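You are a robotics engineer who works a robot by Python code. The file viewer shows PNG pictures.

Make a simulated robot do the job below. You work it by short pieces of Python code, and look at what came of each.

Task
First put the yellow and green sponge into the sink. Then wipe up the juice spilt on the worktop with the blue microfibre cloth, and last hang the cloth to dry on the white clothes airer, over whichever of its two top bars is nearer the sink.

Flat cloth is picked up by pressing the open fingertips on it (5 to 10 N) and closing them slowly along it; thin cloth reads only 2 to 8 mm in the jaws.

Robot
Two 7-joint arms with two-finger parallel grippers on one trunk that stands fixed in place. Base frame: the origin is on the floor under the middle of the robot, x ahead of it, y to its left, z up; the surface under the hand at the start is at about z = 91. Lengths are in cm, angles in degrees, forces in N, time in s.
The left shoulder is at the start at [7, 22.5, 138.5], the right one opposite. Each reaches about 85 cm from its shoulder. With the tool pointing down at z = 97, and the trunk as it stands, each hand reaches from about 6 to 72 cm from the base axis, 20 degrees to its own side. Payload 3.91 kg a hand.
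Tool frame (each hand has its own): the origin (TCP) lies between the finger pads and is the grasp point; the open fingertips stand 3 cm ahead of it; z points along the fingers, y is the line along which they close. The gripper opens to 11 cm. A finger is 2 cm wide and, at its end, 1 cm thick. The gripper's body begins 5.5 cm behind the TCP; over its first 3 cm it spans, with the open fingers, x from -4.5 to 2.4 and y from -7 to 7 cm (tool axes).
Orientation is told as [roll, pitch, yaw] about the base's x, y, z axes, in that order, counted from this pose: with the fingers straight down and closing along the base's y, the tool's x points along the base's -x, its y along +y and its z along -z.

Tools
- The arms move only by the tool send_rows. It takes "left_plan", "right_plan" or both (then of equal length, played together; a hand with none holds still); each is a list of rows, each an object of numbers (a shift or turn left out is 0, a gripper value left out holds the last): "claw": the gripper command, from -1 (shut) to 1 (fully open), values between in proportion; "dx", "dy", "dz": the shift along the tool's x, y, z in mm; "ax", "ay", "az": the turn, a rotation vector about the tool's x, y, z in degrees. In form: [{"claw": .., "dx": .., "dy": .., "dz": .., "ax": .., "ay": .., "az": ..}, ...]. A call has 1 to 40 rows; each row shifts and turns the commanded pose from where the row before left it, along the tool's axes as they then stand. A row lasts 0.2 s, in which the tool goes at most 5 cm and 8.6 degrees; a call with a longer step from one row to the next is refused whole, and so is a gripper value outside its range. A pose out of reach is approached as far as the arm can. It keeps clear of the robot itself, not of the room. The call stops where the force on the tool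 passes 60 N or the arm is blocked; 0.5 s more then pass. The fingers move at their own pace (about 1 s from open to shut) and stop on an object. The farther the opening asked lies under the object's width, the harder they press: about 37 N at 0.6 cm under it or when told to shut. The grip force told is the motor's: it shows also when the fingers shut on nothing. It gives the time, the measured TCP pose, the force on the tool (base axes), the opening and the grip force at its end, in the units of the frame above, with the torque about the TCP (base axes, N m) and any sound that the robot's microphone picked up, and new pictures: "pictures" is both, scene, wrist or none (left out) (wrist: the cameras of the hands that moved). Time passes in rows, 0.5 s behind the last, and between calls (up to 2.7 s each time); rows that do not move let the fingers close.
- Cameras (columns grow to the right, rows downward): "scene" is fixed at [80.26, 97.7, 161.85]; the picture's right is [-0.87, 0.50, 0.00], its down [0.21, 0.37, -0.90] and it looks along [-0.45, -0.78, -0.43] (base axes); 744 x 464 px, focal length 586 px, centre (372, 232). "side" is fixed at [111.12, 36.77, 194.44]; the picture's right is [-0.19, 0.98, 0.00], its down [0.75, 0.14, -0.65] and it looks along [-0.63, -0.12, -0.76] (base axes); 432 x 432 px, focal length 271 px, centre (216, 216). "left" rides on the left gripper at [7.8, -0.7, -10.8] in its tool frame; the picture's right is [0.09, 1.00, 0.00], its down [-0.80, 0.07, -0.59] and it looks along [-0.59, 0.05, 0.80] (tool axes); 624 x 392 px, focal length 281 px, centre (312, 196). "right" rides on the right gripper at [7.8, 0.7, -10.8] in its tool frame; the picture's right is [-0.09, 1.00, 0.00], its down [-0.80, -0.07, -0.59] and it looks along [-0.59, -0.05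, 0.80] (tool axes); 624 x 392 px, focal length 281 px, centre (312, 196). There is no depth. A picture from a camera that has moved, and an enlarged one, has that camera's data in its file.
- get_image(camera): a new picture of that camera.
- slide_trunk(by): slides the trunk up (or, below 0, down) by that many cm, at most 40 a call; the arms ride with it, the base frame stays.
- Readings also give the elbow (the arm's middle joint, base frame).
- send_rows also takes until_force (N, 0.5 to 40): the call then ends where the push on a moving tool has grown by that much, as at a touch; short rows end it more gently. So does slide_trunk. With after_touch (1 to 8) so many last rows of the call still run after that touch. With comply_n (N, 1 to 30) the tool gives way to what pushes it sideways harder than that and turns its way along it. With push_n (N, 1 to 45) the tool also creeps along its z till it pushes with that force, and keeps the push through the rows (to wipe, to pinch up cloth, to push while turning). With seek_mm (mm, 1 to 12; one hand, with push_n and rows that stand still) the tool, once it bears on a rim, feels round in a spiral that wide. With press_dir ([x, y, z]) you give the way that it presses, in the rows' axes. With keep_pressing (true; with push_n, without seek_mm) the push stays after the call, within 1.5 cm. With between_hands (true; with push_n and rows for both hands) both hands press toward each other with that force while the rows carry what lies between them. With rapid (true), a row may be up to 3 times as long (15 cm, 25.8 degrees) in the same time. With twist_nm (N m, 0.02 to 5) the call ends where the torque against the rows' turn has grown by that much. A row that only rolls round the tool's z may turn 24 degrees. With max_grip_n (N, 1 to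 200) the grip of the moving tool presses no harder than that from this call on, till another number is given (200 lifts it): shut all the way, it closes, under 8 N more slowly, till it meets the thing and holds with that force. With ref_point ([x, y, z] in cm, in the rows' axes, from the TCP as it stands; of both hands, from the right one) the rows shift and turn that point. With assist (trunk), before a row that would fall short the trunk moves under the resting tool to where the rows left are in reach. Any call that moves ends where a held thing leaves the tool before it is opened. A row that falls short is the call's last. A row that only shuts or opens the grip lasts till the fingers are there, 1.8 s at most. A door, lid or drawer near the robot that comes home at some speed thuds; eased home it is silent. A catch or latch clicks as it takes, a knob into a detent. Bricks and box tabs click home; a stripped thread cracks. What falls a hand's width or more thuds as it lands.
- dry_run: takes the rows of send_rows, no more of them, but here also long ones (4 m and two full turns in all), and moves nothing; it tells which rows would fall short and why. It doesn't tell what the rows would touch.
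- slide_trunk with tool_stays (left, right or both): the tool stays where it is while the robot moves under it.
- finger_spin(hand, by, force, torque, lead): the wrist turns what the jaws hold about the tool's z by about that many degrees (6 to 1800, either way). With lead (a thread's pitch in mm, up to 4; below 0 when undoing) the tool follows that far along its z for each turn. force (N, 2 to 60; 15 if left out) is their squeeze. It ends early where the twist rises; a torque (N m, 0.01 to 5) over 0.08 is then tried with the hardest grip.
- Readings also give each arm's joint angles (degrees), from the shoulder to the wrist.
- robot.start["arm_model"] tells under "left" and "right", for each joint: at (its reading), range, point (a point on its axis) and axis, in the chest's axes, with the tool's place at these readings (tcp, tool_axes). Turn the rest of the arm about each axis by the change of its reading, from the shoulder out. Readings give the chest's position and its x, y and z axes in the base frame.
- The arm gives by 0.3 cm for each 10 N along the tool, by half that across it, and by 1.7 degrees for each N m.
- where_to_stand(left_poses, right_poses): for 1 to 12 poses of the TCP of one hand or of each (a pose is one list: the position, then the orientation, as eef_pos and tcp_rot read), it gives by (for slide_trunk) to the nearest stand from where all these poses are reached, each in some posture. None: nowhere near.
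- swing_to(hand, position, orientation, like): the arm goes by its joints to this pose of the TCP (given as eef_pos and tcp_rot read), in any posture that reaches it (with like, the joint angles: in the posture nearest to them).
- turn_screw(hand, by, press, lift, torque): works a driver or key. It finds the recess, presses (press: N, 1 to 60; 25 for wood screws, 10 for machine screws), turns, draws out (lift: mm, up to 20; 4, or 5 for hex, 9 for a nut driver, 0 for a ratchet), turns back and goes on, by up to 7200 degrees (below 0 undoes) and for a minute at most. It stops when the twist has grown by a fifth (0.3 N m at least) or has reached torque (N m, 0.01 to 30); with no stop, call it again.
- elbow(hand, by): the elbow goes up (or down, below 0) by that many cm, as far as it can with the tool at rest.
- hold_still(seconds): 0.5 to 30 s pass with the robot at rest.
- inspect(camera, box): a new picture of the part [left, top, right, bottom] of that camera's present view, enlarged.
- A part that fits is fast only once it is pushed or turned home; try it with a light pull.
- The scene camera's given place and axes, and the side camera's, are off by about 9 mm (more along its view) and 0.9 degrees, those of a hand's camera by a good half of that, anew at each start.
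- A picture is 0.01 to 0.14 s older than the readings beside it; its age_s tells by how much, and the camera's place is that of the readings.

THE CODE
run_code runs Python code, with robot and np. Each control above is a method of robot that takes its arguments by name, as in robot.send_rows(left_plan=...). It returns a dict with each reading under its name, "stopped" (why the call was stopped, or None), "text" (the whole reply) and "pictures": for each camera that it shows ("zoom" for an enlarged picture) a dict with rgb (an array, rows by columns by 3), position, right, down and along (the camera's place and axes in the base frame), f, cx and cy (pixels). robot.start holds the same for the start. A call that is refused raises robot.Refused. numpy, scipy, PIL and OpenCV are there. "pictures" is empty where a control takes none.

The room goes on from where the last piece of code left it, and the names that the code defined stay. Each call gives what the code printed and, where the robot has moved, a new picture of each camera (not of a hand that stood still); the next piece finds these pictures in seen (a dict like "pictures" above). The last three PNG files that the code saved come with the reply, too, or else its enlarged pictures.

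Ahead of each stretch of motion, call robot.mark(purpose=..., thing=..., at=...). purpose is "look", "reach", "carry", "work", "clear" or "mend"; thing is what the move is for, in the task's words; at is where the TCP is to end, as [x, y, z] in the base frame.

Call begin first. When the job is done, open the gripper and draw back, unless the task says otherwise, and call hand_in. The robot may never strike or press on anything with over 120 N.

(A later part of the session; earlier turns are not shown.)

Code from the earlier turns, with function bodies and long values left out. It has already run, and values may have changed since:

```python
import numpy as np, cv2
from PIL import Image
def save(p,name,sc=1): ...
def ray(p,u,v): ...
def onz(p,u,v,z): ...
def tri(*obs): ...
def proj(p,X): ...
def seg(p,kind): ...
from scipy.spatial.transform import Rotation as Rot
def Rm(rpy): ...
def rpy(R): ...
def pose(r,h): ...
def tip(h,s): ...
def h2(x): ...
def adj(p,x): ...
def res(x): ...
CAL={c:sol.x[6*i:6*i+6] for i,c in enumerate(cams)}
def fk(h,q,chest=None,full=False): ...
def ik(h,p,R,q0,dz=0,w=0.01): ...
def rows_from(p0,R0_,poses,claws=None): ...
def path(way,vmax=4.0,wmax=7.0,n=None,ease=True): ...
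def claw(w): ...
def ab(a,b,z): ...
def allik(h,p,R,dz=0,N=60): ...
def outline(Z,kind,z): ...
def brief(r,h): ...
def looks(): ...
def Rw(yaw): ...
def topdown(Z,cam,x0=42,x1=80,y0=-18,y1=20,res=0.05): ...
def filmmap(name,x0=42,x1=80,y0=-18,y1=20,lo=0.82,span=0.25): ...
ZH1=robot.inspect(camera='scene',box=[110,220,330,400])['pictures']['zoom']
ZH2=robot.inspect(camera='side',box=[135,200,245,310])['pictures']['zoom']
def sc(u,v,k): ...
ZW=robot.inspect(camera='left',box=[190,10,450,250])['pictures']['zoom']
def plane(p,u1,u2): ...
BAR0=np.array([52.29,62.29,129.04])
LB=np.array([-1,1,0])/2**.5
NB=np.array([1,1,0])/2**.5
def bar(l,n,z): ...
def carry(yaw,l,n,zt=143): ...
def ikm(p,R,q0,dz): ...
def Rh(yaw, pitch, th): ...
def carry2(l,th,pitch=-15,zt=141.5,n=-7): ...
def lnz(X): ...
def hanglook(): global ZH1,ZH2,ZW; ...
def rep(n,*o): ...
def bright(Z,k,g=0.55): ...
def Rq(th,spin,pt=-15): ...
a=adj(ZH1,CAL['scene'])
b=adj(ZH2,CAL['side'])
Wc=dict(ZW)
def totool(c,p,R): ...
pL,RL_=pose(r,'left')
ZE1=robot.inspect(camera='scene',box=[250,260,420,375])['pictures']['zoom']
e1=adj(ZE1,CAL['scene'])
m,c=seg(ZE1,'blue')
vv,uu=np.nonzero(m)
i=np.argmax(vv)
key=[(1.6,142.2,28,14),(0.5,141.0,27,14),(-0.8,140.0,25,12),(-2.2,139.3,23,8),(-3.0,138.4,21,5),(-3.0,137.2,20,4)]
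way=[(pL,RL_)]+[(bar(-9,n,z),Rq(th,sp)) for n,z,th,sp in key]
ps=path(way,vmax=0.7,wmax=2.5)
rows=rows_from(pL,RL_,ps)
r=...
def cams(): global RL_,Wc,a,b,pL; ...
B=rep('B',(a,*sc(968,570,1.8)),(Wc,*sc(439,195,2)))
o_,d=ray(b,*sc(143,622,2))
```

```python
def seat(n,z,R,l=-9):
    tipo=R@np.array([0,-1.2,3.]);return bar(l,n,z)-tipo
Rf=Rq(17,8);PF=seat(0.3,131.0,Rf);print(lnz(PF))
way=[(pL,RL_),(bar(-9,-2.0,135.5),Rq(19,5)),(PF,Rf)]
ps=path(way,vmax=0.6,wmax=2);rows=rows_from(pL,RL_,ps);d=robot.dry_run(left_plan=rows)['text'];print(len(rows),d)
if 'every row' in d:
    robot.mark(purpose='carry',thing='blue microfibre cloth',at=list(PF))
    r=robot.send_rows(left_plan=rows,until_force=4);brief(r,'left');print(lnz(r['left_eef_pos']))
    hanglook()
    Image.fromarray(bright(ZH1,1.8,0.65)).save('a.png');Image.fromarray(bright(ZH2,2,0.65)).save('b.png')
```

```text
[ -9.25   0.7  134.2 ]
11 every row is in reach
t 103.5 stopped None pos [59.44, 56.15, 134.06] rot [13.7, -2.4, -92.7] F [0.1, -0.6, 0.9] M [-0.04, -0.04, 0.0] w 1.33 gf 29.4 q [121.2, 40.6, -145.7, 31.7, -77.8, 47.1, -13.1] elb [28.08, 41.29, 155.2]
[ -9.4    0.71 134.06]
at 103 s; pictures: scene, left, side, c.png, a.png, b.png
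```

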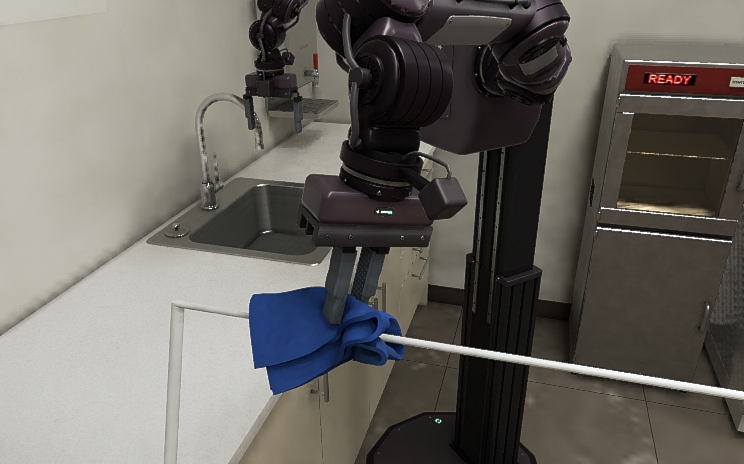

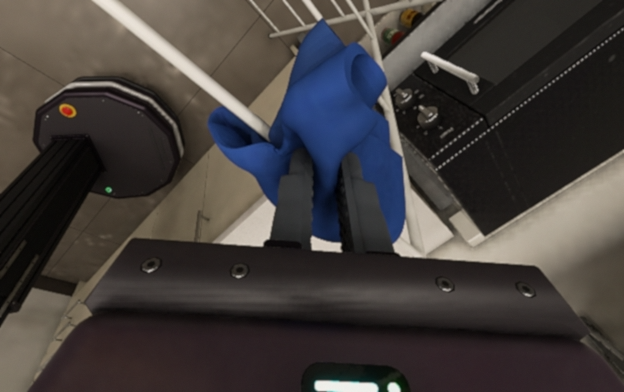

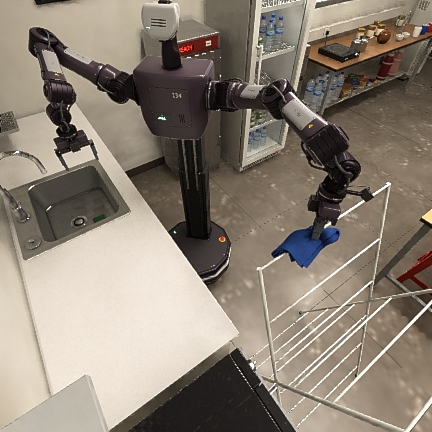

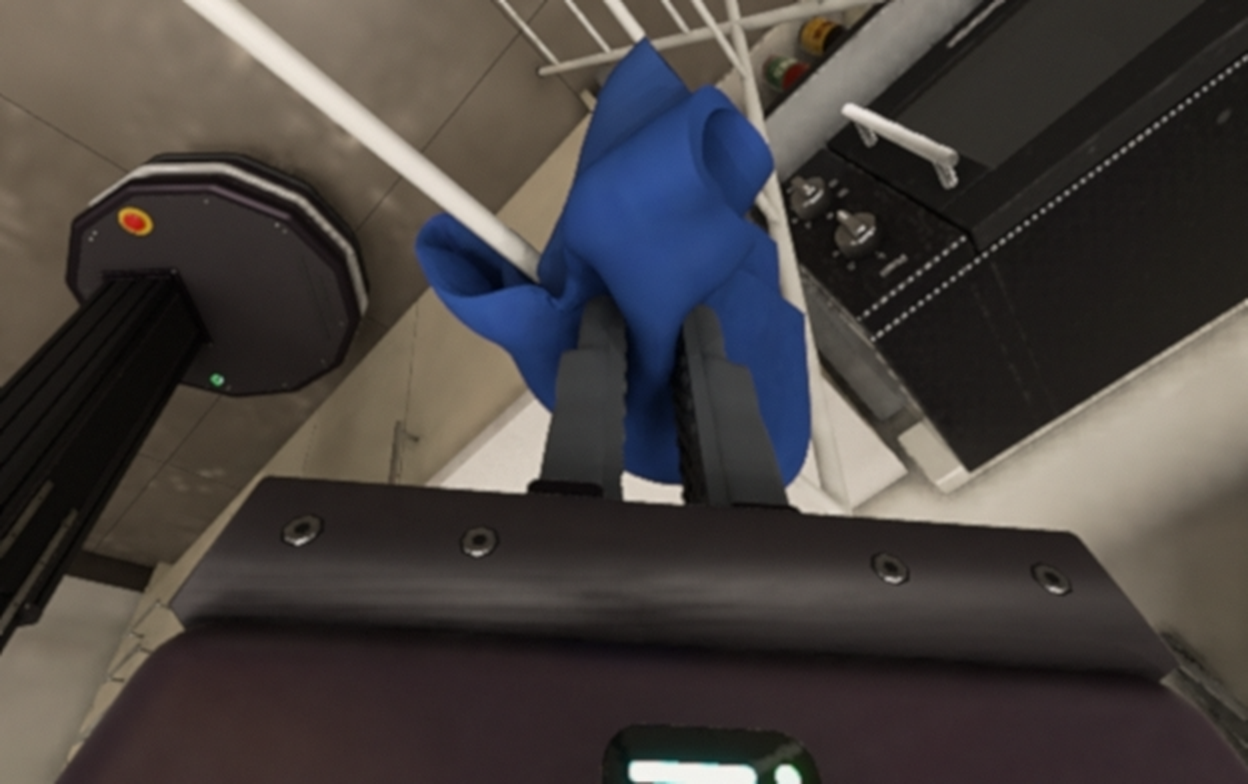

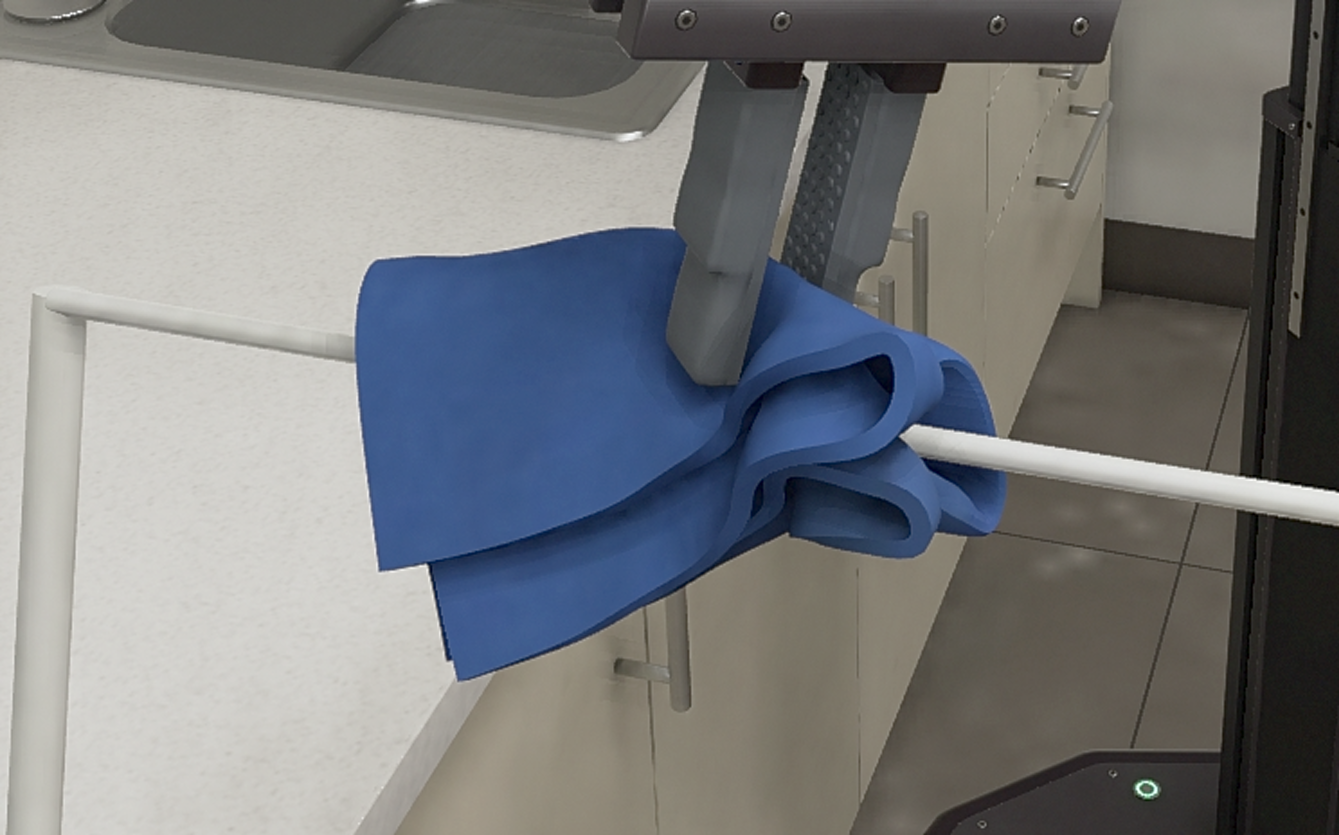

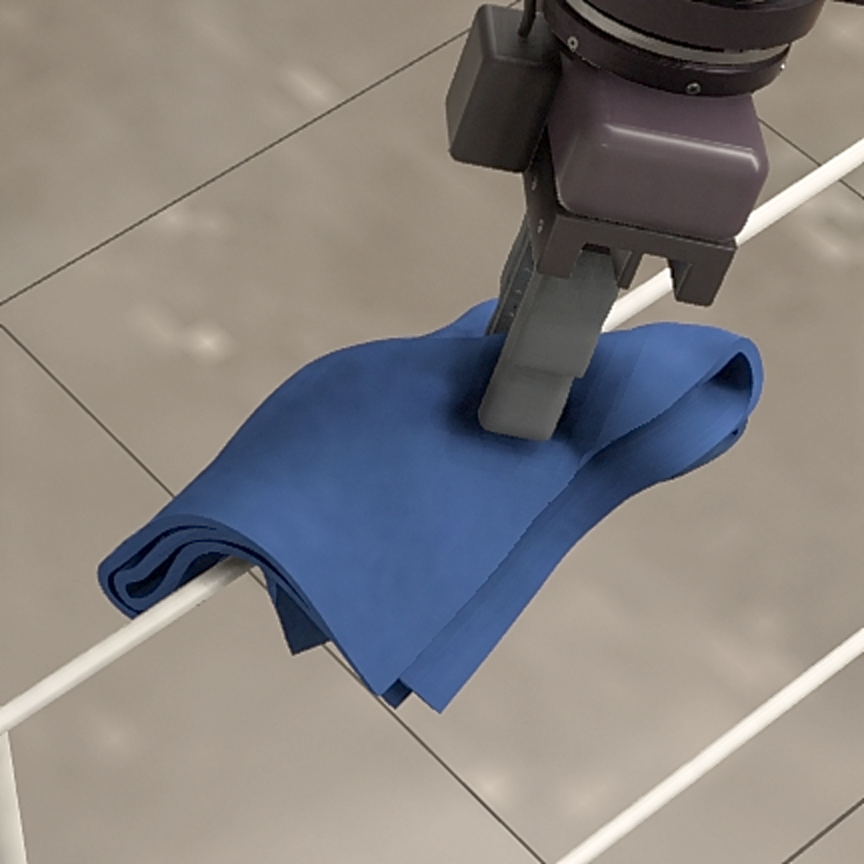

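```python
cams()
D4=rep('L4 corner',(a,*sc(381,570,1.8)),(b,*sc(378,693,2)))
D3=rep('L3 corner',(a,*sc(460,679,1.8)),(b,*sc(441,712,2)))
D2=rep('L2 corner',(a,*sc(448,660,1.8)),(b,*sc(395,708,2)))
B=rep('B',(a,*sc(995,520,1.8)),(Wc,*sc(428,225,2)))
A1=rep('A upper',(a,*sc(900,342,1.8)),(b,*sc(745,343,2)),(Wc,*sc(710,92,2)))
A2=rep('A lower',(a,*sc(930,520,1.8)),(Wc,*sc(645,39,2)))
T=rep('top of end',(a,*sc(365,275,1.8)),(b,*sc(195,516,2)))
print([(l,(proj(b,bar(l,0,129.5))*2).round(0).tolist()) for l in (-22,-21,-20,-19,-18)],[(l,(proj(a,bar(l,0,129.5))*1.8).round(0).tolist()) for l in (-21,-20,-19,-7,-6)])
for nm,s,zs in (('C',(112,598),(122,123,124,125,126,127)),('L1',(293,655),(121,122,123,124,125,126))):
  o_,d=ray(b,*sc(*s,2))
  for z in zs: X=o_+d*(z-o_[2])/d[2];print(nm,lnz(X),'to B',np.linalg.norm(X-B).round(1),'to A2',np.linalg.norm(X-A2).round(1),(proj(a,X)*1.8).round(0))
print('tips',lnz(pL+RL_@[0,-1.2,3]),lnz(pL+RL_@[0,1.2,3]))
ZE2=robot.inspect(camera='side',box=[266,235,326,280])['pictures']['zoom']
Image.fromarray(bright(ZE2,2.4)).save('b.png')
ZE3=robot.inspect(camera='left',box=[180,60,360,200])['pictures']['zoom']
Image.fromarray(bright(ZE3,2,0.7)).save('c.png')
```

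```text
L4 corner [-17.96   4.76 126.56] [0.05, 0.05] scene [337. 508.] side [377. 691.] wrist [807. 316.]
L3 corner [-15.72   5.78 124.74] [0.08, 0.08] scene [406. 606.] side [440. 709.] wrist [781. 245.]
L2 corner [-16.5    4.78 124.3 ] [0.07, 0.07] scene [396. 588.] side [394. 705.] wrist [767. 269.]
B [ -5.26  -2.36 125.32] [0.01, 0.01] scene [884. 462.] side [482. 365.] wrist [428. 225.]
A upper [ -5.55   5.3  134.9 ] [0.28, 0.45, 0.56] scene [800. 316.] side [762. 341.] wrist [701. 131.]
A lower [ -4.83   5.77 131.41] [0.03, 0.03] scene [825. 462.] side [750. 412.] wrist [643.  37.]
top of end [-20.7   -1.16 130.6 ] [0.17, 0.17] scene [328. 239.] side [195. 521.] wrist [766. 499.]
[(-22, [183.0, 591.0]), (-21, [208.0, 574.0]), (-20, [233.0, 558.0]), (-19, [257.0, 542.0]), (-18, [282.0, 526.0])] [(-21, [341.0, 331.0]), (-20, [379.0, 337.0]), (-19, [417.0, 343.0]), (-7, [899.0, 420.0]), (-6, [942.0, 427.0])]
C [-19.7  -3.9 122. ] to B 14.9 to A2 20.1 [480. 498.]
C [-20.25  -3.52 123.  ] to B 15.2 to A2 19.9 [452. 472.]
C [-20.81  -3.13 124.  ] to B 15.6 to A2 19.7 [423. 446.]
C [-21.37  -2.75 125.  ] to B 16.1 to A2 19.7 [394. 419.]
C [-21.92  -2.37 126.  ] to B 16.7 to A2 19.7 [364. 392.]
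C [-22.48  -1.98 127.  ] to B 17.3 to A2 19.8 [334. 364.]
L1 [-15.79   0.68 121.  ] to B 11.8 to A2 15.9 [552. 665.]
L1 [-16.39   1.   122.  ] to B 12.1 to A2 15.7 [522. 637.]
L1 [-16.99   1.31 123.  ] to B 12.5 to A2 15.4 [491. 608.]
L1 [-17.6    1.63 124.  ] to B 13.0 to A2 15.3 [460. 579.]
L1 [-18.2    1.94 125.  ] to B 13.6 to A2 15.3 [428. 550.]
L1 [-18.8    2.26 126.  ] to B 14.3 to A2 15.4 [396. 520.]
tips [ -9.15   0.31 130.86] [-10.86   1.9  131.43]
at 103 s; pictures: b.png, c.png
```

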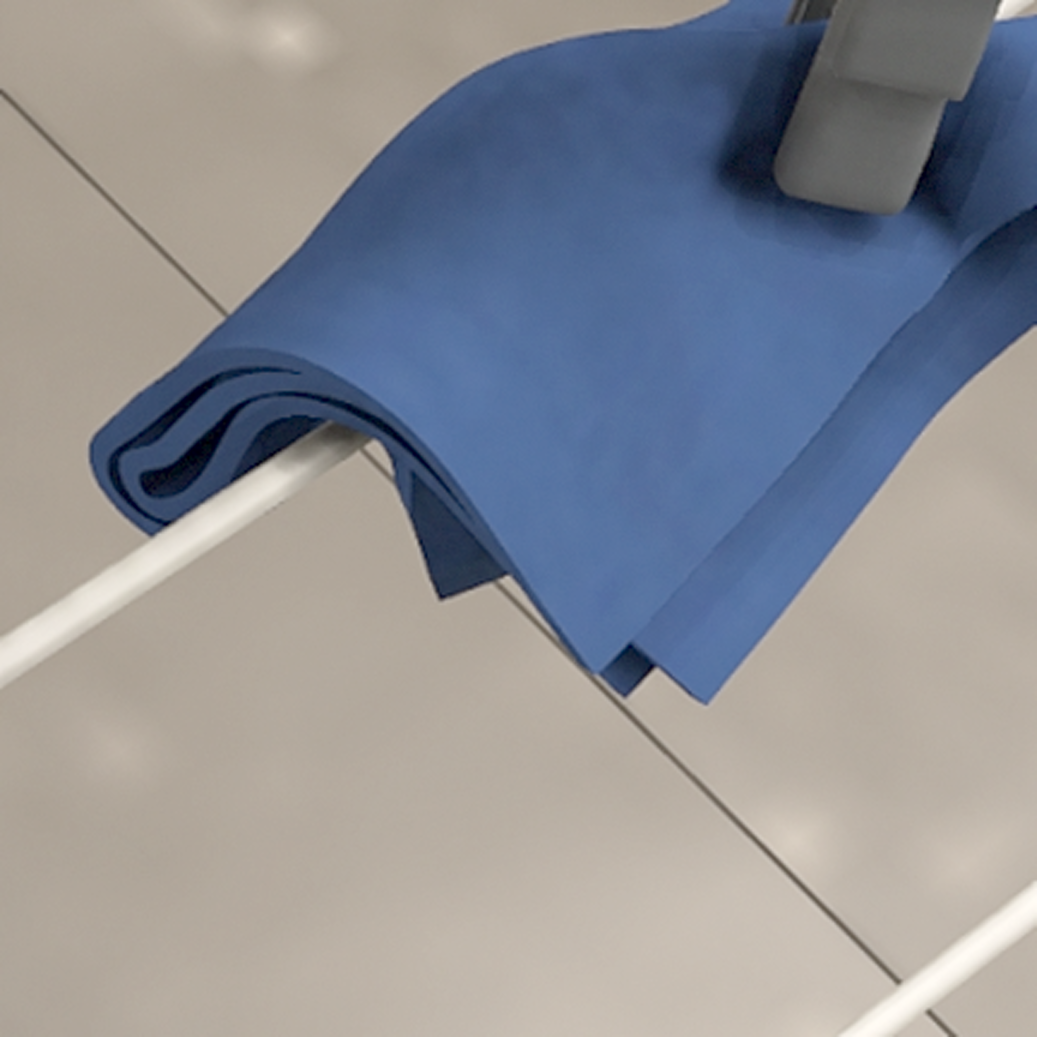

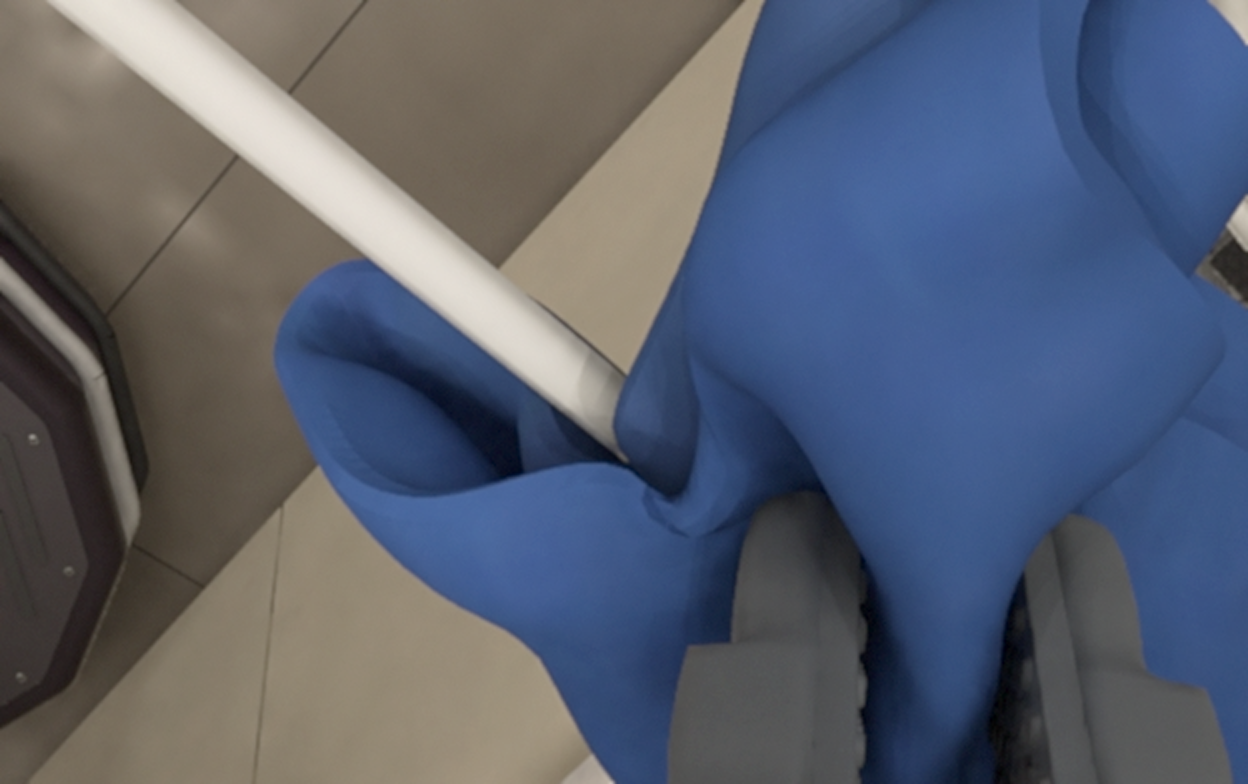

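```python
pL,RL_=pose(r,'left')
ws=[1.9,2.4,2.9,3.4,3.9,4.4,4.9]
ps=[(pL+RL_[:,1]*1.4*(w-1.33)/(4.9-1.33)+np.array([0,0,-0.12]),RL_) for w in ws]
rows=rows_from(pL,RL_,ps,[claw(w) for w in ws]);d=robot.dry_run(left_plan=rows)['text'];print(d)
if 'every row' in d:
    robot.mark(purpose='clear',thing='blue microfibre cloth',at=list(ps[-1][0]))
    r=robot.send_rows(left_plan=rows+[{'dz':0}]*3);print(r['text'])
    hanglook()
    Image.fromarray(bright(ZH1,1.8,0.65)).save('a.png');Image.fromarray(bright(ZH2,2,0.65)).save('b.png')
```

```text
left hand would fall short: row 6 (row 6: joint 3 at its end (1 is at the shoulder); short by 0.3 cm and 0.0 degrees; another posture of the arm reaches the last pose; with assist the robot looks for a place from which the rows are in reach)
at 103 s; pictures: scene, side
```

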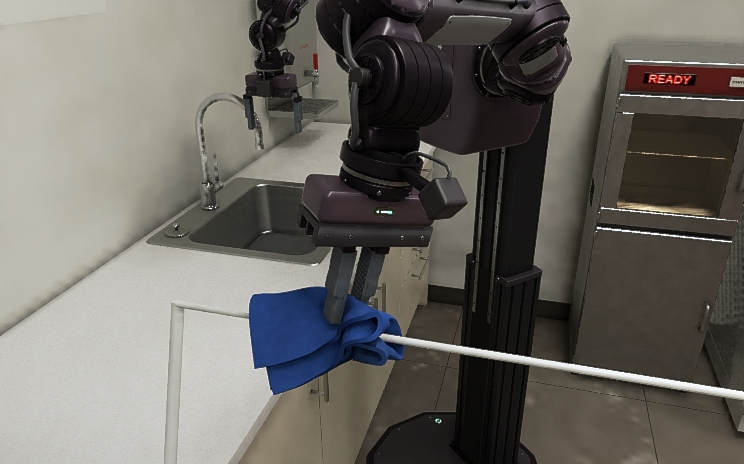

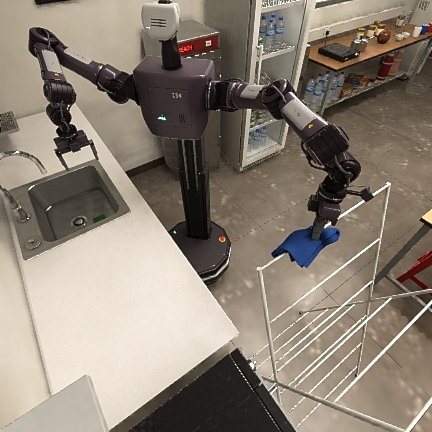

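```python
tip0=pL+RL_@np.array([0,-(1.33/2+0.5),3])
ps=[]
for w in ws:
    s=(w-1.33)/(4.9-1.33);R=Rot.from_rotvec(-LB*np.radians(3.5*s)).as_matrix()@RL_
    tp=tip0-NB*0.3*s+np.array([0,0,-0.1])
    ps.append((tp-R@np.array([0,-(w/2+0.5),3]),R))
rows=rows_from(pL,RL_,ps,[claw(w) for w in ws])
up=[(ps[-1][0]-ps[-1][1][:,2]*k,ps[-1][1]) for k in (2,4,6)]
d=robot.dry_run(left_plan=rows_from(pL,RL_,ps+up))['text'];print(d)
if 'every row' in d:
    robot.mark(purpose='clear',thing='blue microfibre cloth',at=list(ps[-1][0]))
    r=robot.send_rows(left_plan=rows+[{'dz':0}]*3);print(r['text'])
    hanglook()
    Image.fromarray(bright(ZH1,1.8,0.65)).save('a.png');Image.fromarray(bright(ZH2,2,0.65)).save('b.png')
```

```text
every row is in reach
time: 106.1
left_eef_pos: [60.76, 55.7, 134.58]
left_tcp_rot: [16.0, 0.3, -93.2]
left_ft_force: [-1.1, -0.7, 0.8]
left_mean force: [-0.45, -0.03, 0.91]
left_moment: [0.01, 0.01, 0.0]
left_grip_width: 4.9
left_gripper_force: 0.3
left_joint angles: [122.7, 42.5, -140.7, 35.7, -75.7, 39.3, -10.4]
left_elbow: [27.05, 41.93, 155.35]
right_eef_pos: [33.86, -33.78, 127.02]
right_tcp_rot: [0.0, -0.2, 44.9]
right_ft_force: [0.6, -0.1, -0.3]
right_mean force: [-0.01, 0.17, 0.12]
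right_moment: [-0.02, -0.01, 0.03]
right_grip_width: 10.99
right_gripper_force: 0.0
right_joint angles: [1.1, 119.3, 5.8, 133.0, -73.2, 25.4, 93.2]
right_elbow: [8.71, -48.68, 159.36]
left joints allow a turn about the tool's z of: [160.0, -190.0]
trunk travel left (down, up): [-93.9, 0.1]
chest position: [0.55, -0.02, 144.27]
chest axes: [[1.0, 0.0, -0.0034], [0.0, 1.0, -0.0003], [0.0034, 0.0003, 1.0]]
at 108 s; pictures: scene, left, side, c.png, a.png, b.png
```

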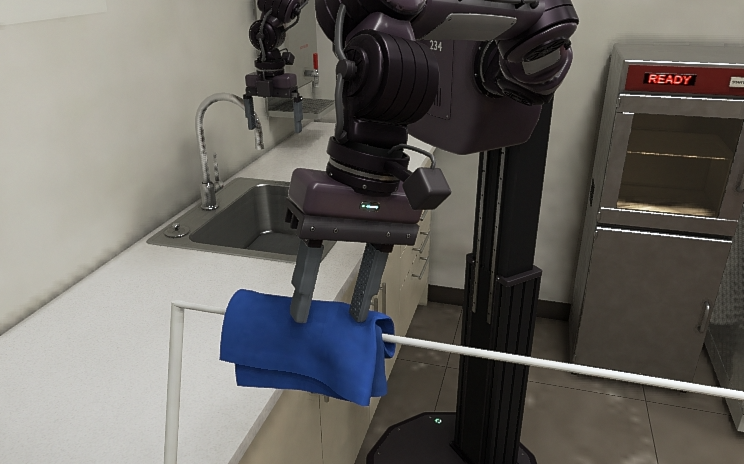

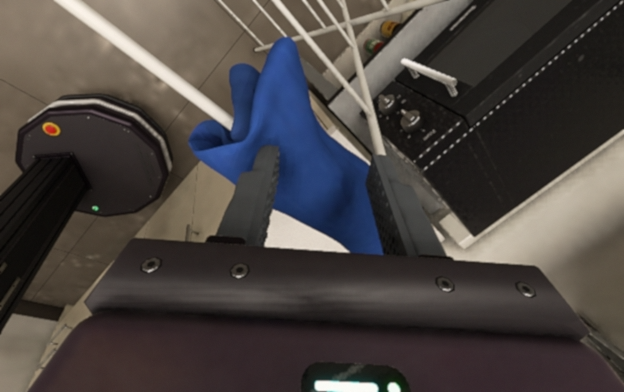

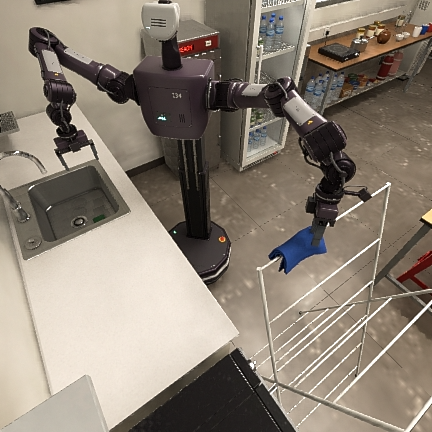

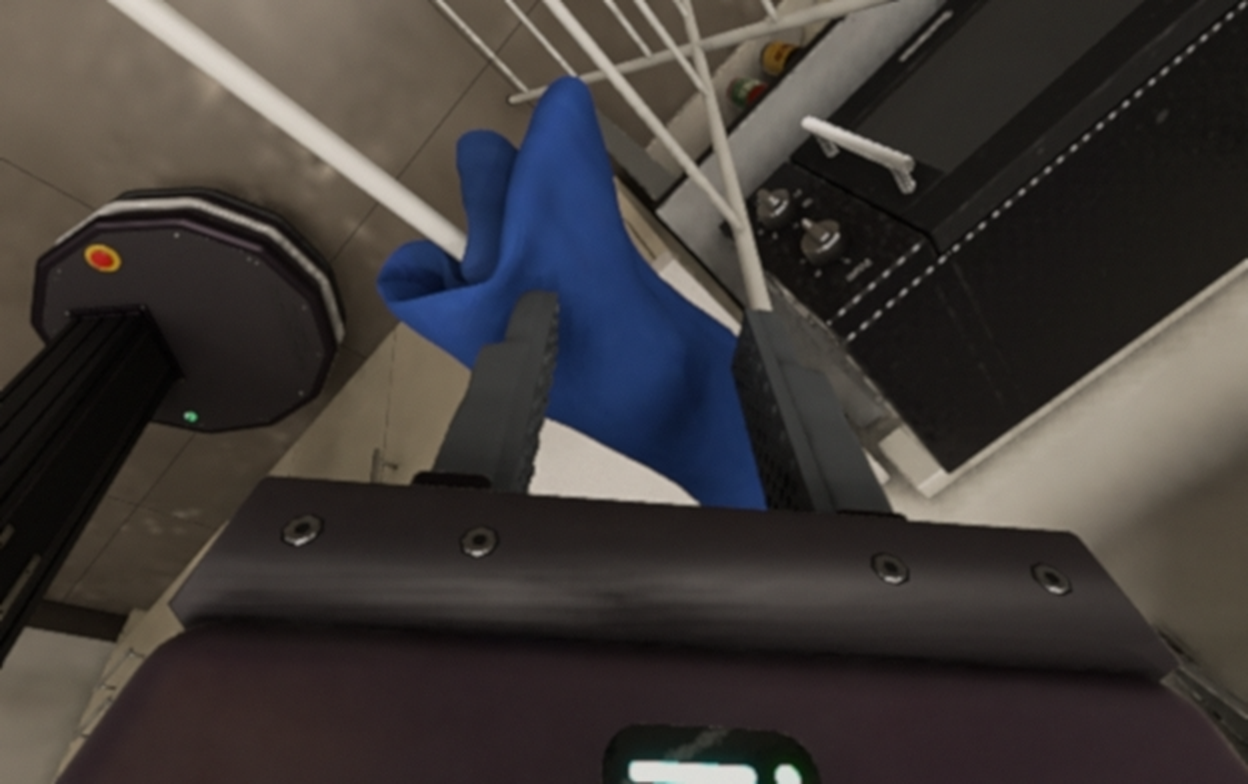

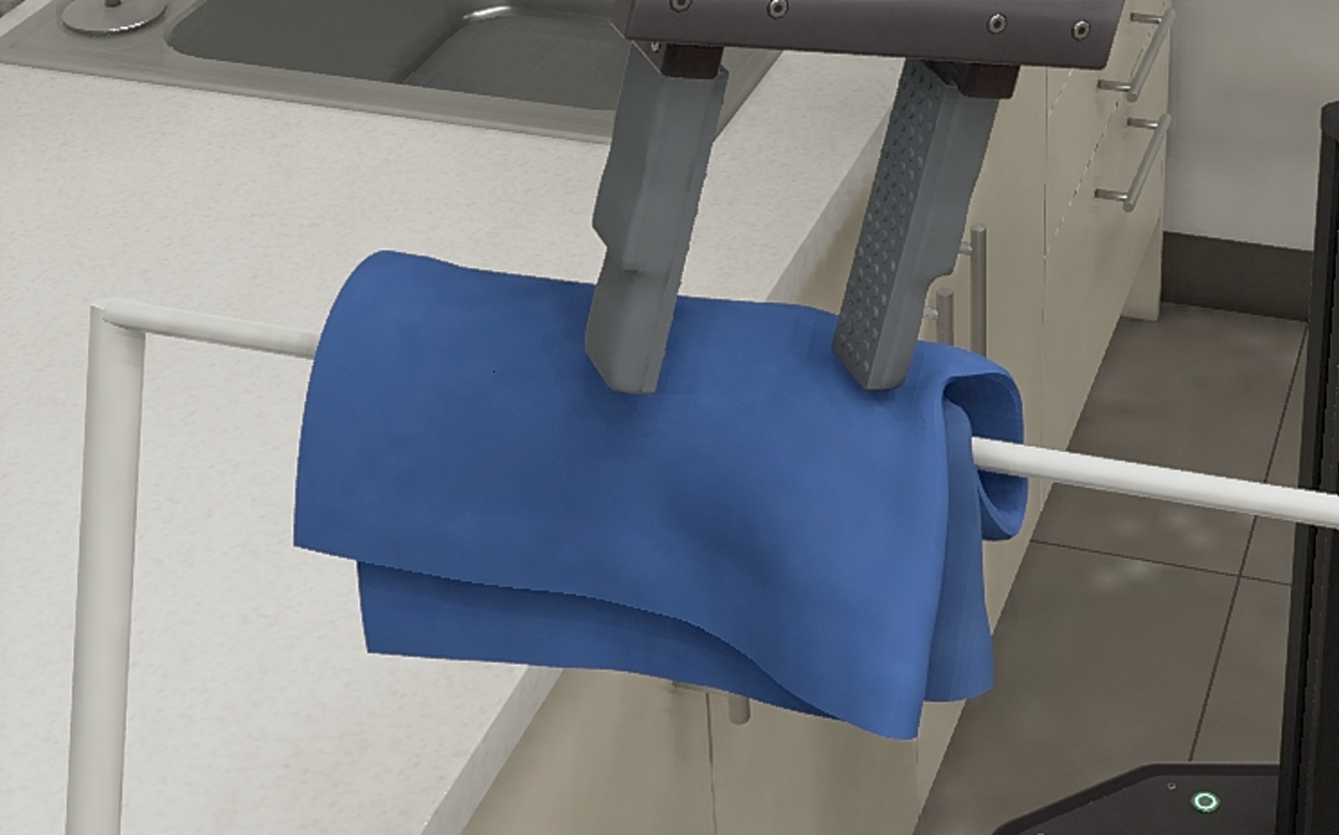

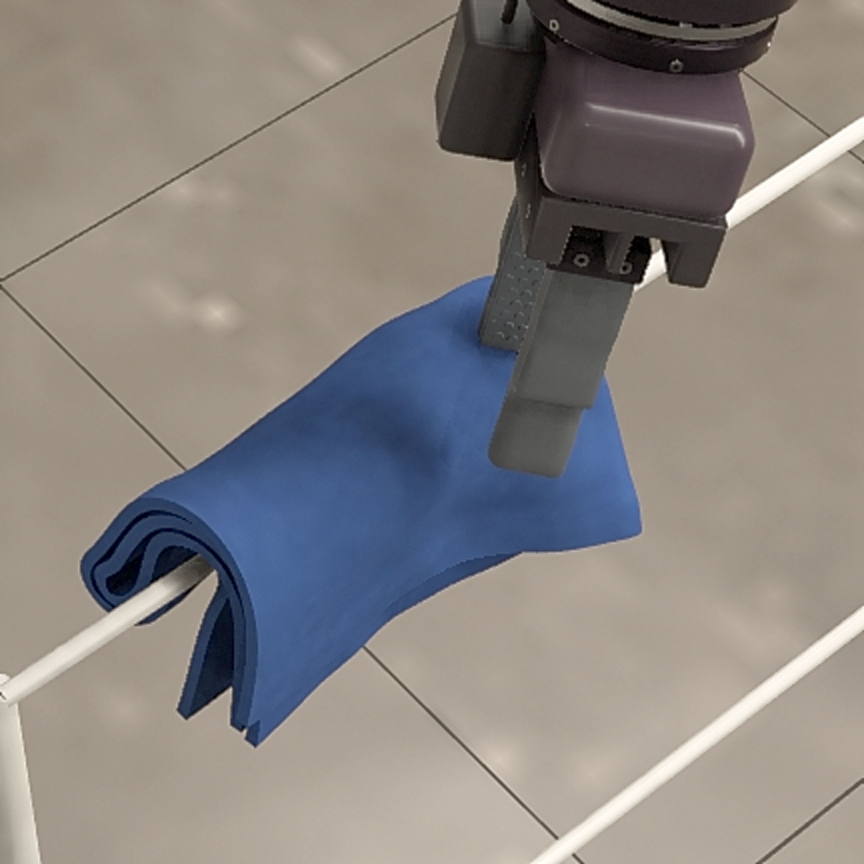

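```python
cams()
D4=rep('L4 corner',(a,*sc(295,545,1.8)),(b,*sc(256,744,2)))
rep('L4 corner alt',(a,*sc(295,545,1.8)),(b,*sc(250,730,2)))
D3=rep('L3 corner',(a,*sc(368,652,1.8)),(b,*sc(256,744,2)))
A1=rep('A upper',(a,*sc(912,738,1.8)),(b,*sc(640,532,2)),(Wc,*sc(570,80,2)))
A2=rep('A lower',(a,*sc(988,688,1.8)),(Wc,*sc(475,133,2)))
B=rep('B',(a,*sc(1018,532,1.8)),(Wc,*sc(390,258,2)))
for nm,s,zs in (('C',(95,595),(123,124,125,126,127)),('L1',(185,716),(121,122,123,124,125))):
  o_,d=ray(b,*sc(*s,2))
  for z in zs: X=o_+d*(z-o_[2])/d[2];print(nm,lnz(X),'to B',np.linalg.norm(X-B).round(1),'to A2',np.linalg.norm(X-A2).round(1),(proj(a,X)*1.8).round(0))
print([(l,(proj(b,bar(l,0,129.5))*2).round(0).tolist()) for l in (-24,-23,-22,-21)],[(l,(proj(a,bar(l,0,129.5))*1.8).round(0).tolist()) for l in (-29.3,-24,-23,-22,-7,-6)])
```

```text
L4 corner [-22.4    3.97 125.83] [0.37, 0.37] scene [252. 495.] side [255. 731.] wrist [798. 369.]
L4 corner alt [-22.38   3.72 125.83] [0.16, 0.16] scene [257. 489.] side [249. 724.] wrist [794. 372.]
L3 corner [-20.94   3.35 122.74] [0.07, 0.07] scene [325. 581.] side [255. 741.] wrist [744. 329.]
A upper [ -6.83   5.25 124.96] [0.24, 0.28, 0.15] scene [802. 661.] side [636. 523.] wrist [569.  74.]
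A lower [ -5.88   1.8  123.89] [0.07, 0.07] scene [875. 611.] side [563. 454.] wrist [473. 131.]
B [ -6.3   -3.35 124.39] [0.08, 0.08] scene [907. 473.] side [440. 348.] wrist [392. 259.]
C [-21.61  -3.28 123.  ] to B 15.4 to A2 16.6 [460. 482.]
C [-22.14  -2.9  124.  ] to B 15.9 to A2 16.9 [431. 456.]
C [-22.68  -2.52 125.  ] to B 16.4 to A2 17.4 [402. 429.]
C [-23.22  -2.14 126.  ] to B 17.0 to A2 17.9 [373. 402.]
C [-23.76  -1.76 127.  ] to B 17.7 to A2 18.5 [343. 374.]
L1 [-21.19   0.91 121.  ] to B 15.9 to A2 15.6 [409. 645.]
L1 [-21.72   1.23 122.  ] to B 16.3 to A2 16.0 [380. 618.]
L1 [-22.25   1.54 123.  ] to B 16.7 to A2 16.4 [351. 590.]
L1 [-22.78   1.85 124.  ] to B 17.3 to A2 16.9 [321. 562.]
L1 [-23.31   2.17 125.  ] to B 17.9 to A2 17.5 [291. 533.]
[(-24, [142.0, 596.0]), (-23, [167.0, 579.0]), (-22, [193.0, 562.0]), (-21, [218.0, 546.0])] [(-29.3, [98.0, 296.0]), (-24, [288.0, 326.0]), (-23, [325.0, 332.0]), (-22, [362.0, 338.0]), (-7, [958.0, 433.0]), (-6, [1000.0, 440.0])]
at 108 s; pictures: none, as the robot has not moved
```

```python
pL,RL_=pose(r,'left');l0,n0,z0=lnz(pL)
END=bar(-10,-15,143)
Re=Rot.from_rotvec(-LB*np.radians(6)).as_matrix()@RL_
ps=[(pL-RL_[:,2]*0.5,RL_),(pL-RL_[:,2]*1.5,RL_)]
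ps+=path([ps[-1],(pL-RL_[:,2]*6,Rot.from_rotvec(-LB*np.radians(2)).as_matrix()@RL_),(bar(-10,-6,142.5),Re),(END,Re)],vmax=2.5)
cl=[None]*4+[1]*(len(ps)-4)
rows=rows_from(pL,RL_,ps,cl);d=robot.dry_run(left_plan=rows)['text'];print(len(rows),d)
if 'every row' in d:
    robot.mark(purpose='clear',thing='blue microfibre cloth',at=list(END))
    r=robot.send_rows(left_plan=rows);print(r['text'])
    K1=robot.inspect(camera='scene',box=[160,250,460,450])['pictures']['zoom'];save(K1,'a.png',1.6)
    K2=robot.inspect(camera='side',box=[250,200,340,290])['pictures']['zoom'];save(K2,'b.png',2)
    K3=robot.inspect(camera='side',box=[60,180,240,360])['pictures']['zoom'];save(K3,'c.png',2)
```

```text
13 left hand would fall short: row 12, 13 (row 12: joint 3, 5 at its end (1 is at the shoulder); short by 0.8 cm and 0.0 degrees; another posture of the arm reaches the last pose; with assist the robot looks for a place from which the rows are in reach)
at 108 s; pictures: scene, side
```

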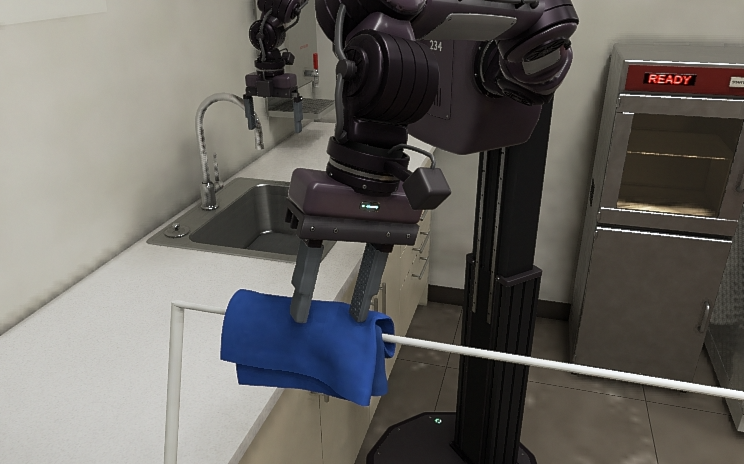

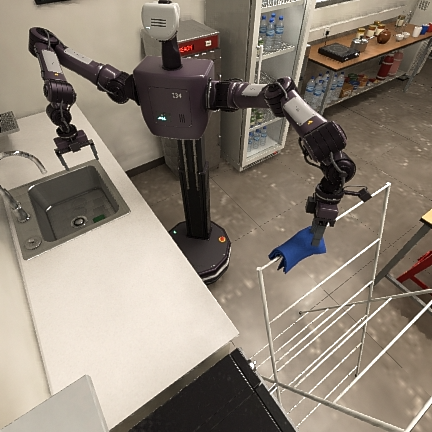

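```python
END=bar(-14,-15,141)
ps=[(pL-RL_[:,2]*0.5,RL_),(pL-RL_[:,2]*1.5,RL_)]
ps+=path([ps[-1],(pL-RL_[:,2]*6,Rot.from_rotvec(-LB*np.radians(2)).as_matrix()@RL_),(bar(-11,-6,141.5),Re),(END,Re)],vmax=2.5)
cl=[None]*4+[1]*(len(ps)-4)
rows=rows_from(pL,RL_,ps,cl);d=robot.dry_run(left_plan=rows)['text'];print(len(rows),d,[round(float((p+R@[0,-6.5,3])[2]),1) for p,R in ps])
if 'every row' in d:
    robot.mark(purpose='clear',thing='blue microfibre cloth',at=list(END))
    r=robot.send_rows(left_plan=rows);print(r['text'])
    K1=robot.inspect(camera='scene',box=[160,250,460,450])['pictures']['zoom'];save(K1,'a.png',1.6)
    K2=robot.inspect(camera='side',box=[250,200,340,290])['pictures']['zoom'];save(K2,'b.png',2)
    K3=robot.inspect(camera='side',box=[60,180,240,360])['pictures']['zoom'];save(K3,'c.png',2)
```

```text
13 every row is in reach [130.4, 131.3, 132.1, 133.7, 135.7, 136.2, 136.4, 136.5, 136.5, 136.4, 136.3, 136.1, 136.0]
time: 111.8
left_eef_pos: [51.7, 41.76, 141.05]
left_tcp_rot: [19.9, 4.7, -93.0]
left_ft_force: [0.8, 0.7, 0.6]
left_moment: [-0.03, 0.01, -0.01]
left_grip_width: 10.98
left_gripper_force: 0.0
left_joint angles: [155.1, 59.5, -136.8, 93.1, -84.1, 17.4, 21.0]
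left_elbow: [15.02, 47.76, 158.8]
right_eef_pos: [33.95, -33.82, 126.94]
right_tcp_rot: [0.0, -0.2, 44.9]
right_ft_force: [0.2, -0.4, 0.2]
right_moment: [0.0, 0.01, -0.01]
right_grip_width: 10.99
right_gripper_force: 0.1
right_joint angles: [0.9, 119.4, 5.9, 132.8, -73.2, 25.5, 93.2]
right_elbow: [8.89, -48.51, 158.91]
left joints allow a turn about the tool's z of: [190.0, -150.0]
trunk travel left (down, up): [-93.9, 0.1]
chest position: [0.46, 0.01, 144.2]
chest axes: [[1.0, 0.0, -0.0029], [0.0, 1.0, -0.0002], [0.0029, 0.0002, 1.0]]
at 112 s; pictures: scene, left, side, a.png, b.png, c.png
```

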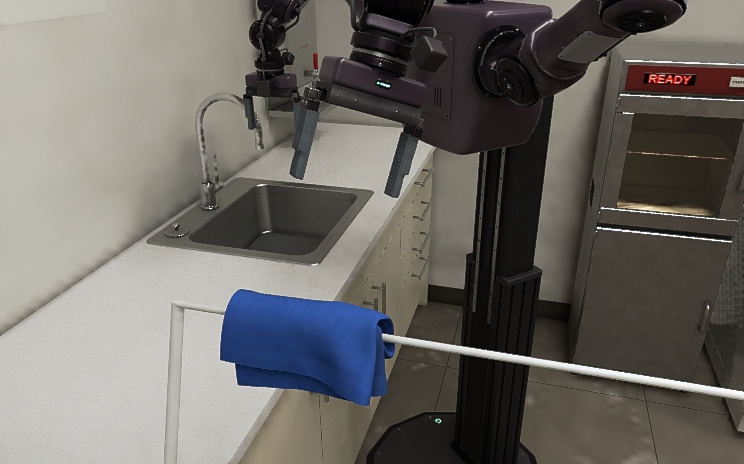

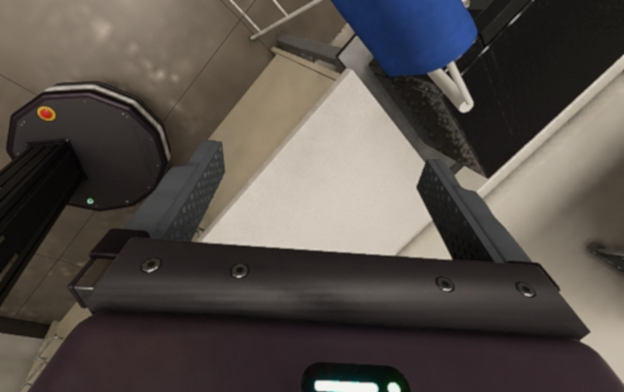

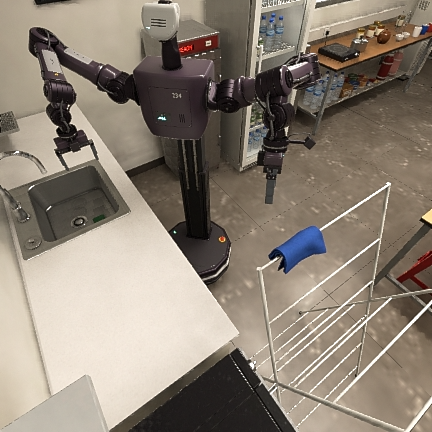

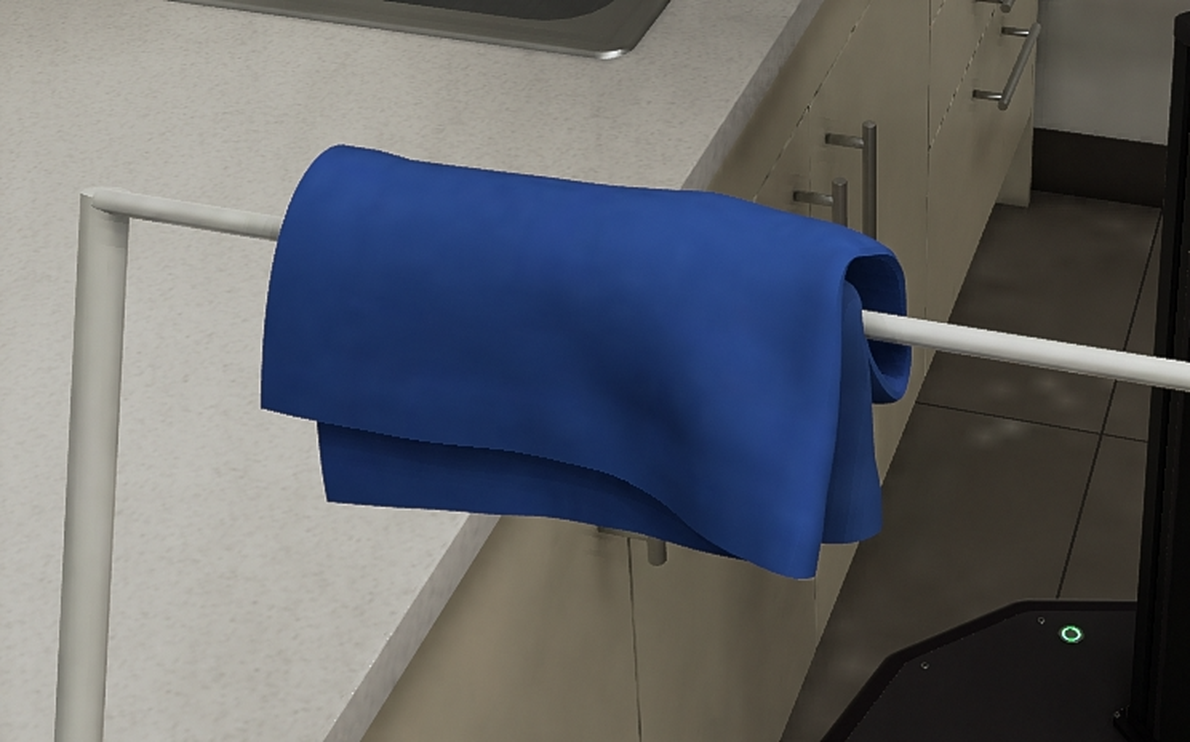

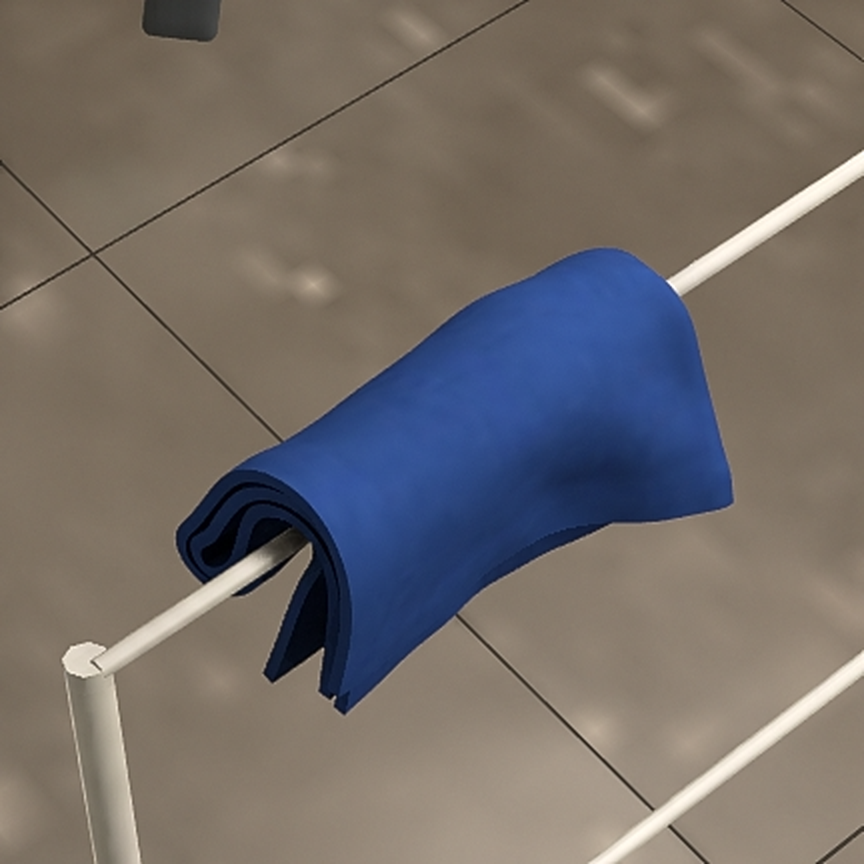

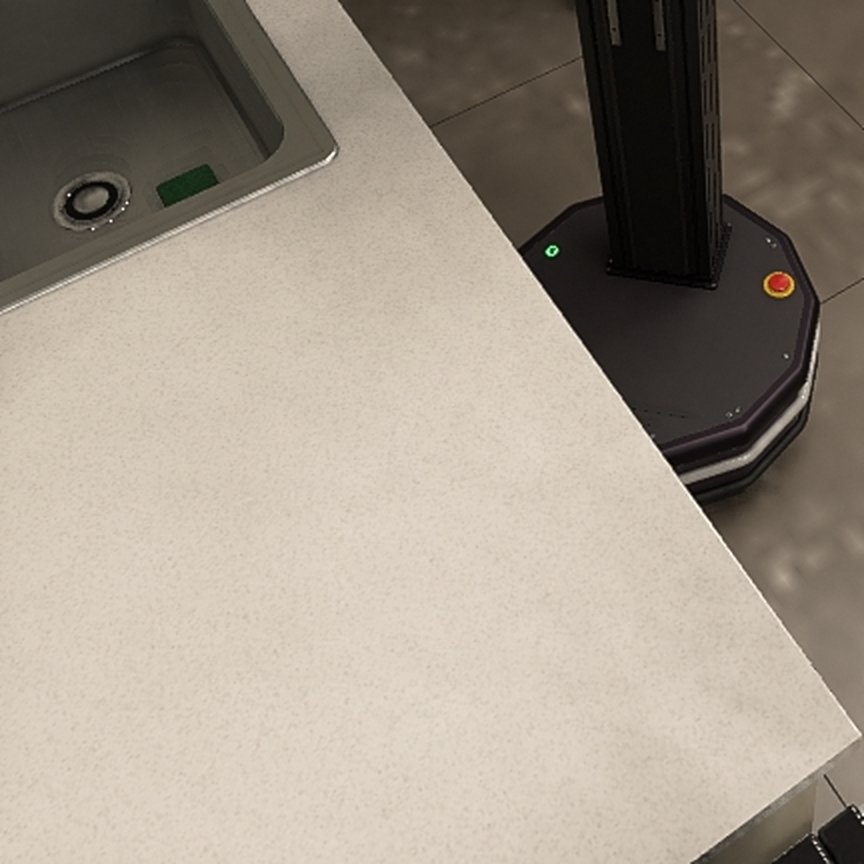

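```python
r=robot.hold_still(seconds=5)
K1b=robot.inspect(camera='scene',box=[160,250,460,450])['pictures']['zoom']
m1,c1=seg(K1,'blue');m2,c2=seg(K1b,'blue');print('cloth centroid px',c1,c2,'area',m1.sum(),m2.sum())
filmmap('a.png',lo=0.84,span=0.22)
```

```text
cloth centroid px [365.11 221.03] [365.11 221.04] area 80672 80665
at 117 s; pictures: scene, side, a.png
```

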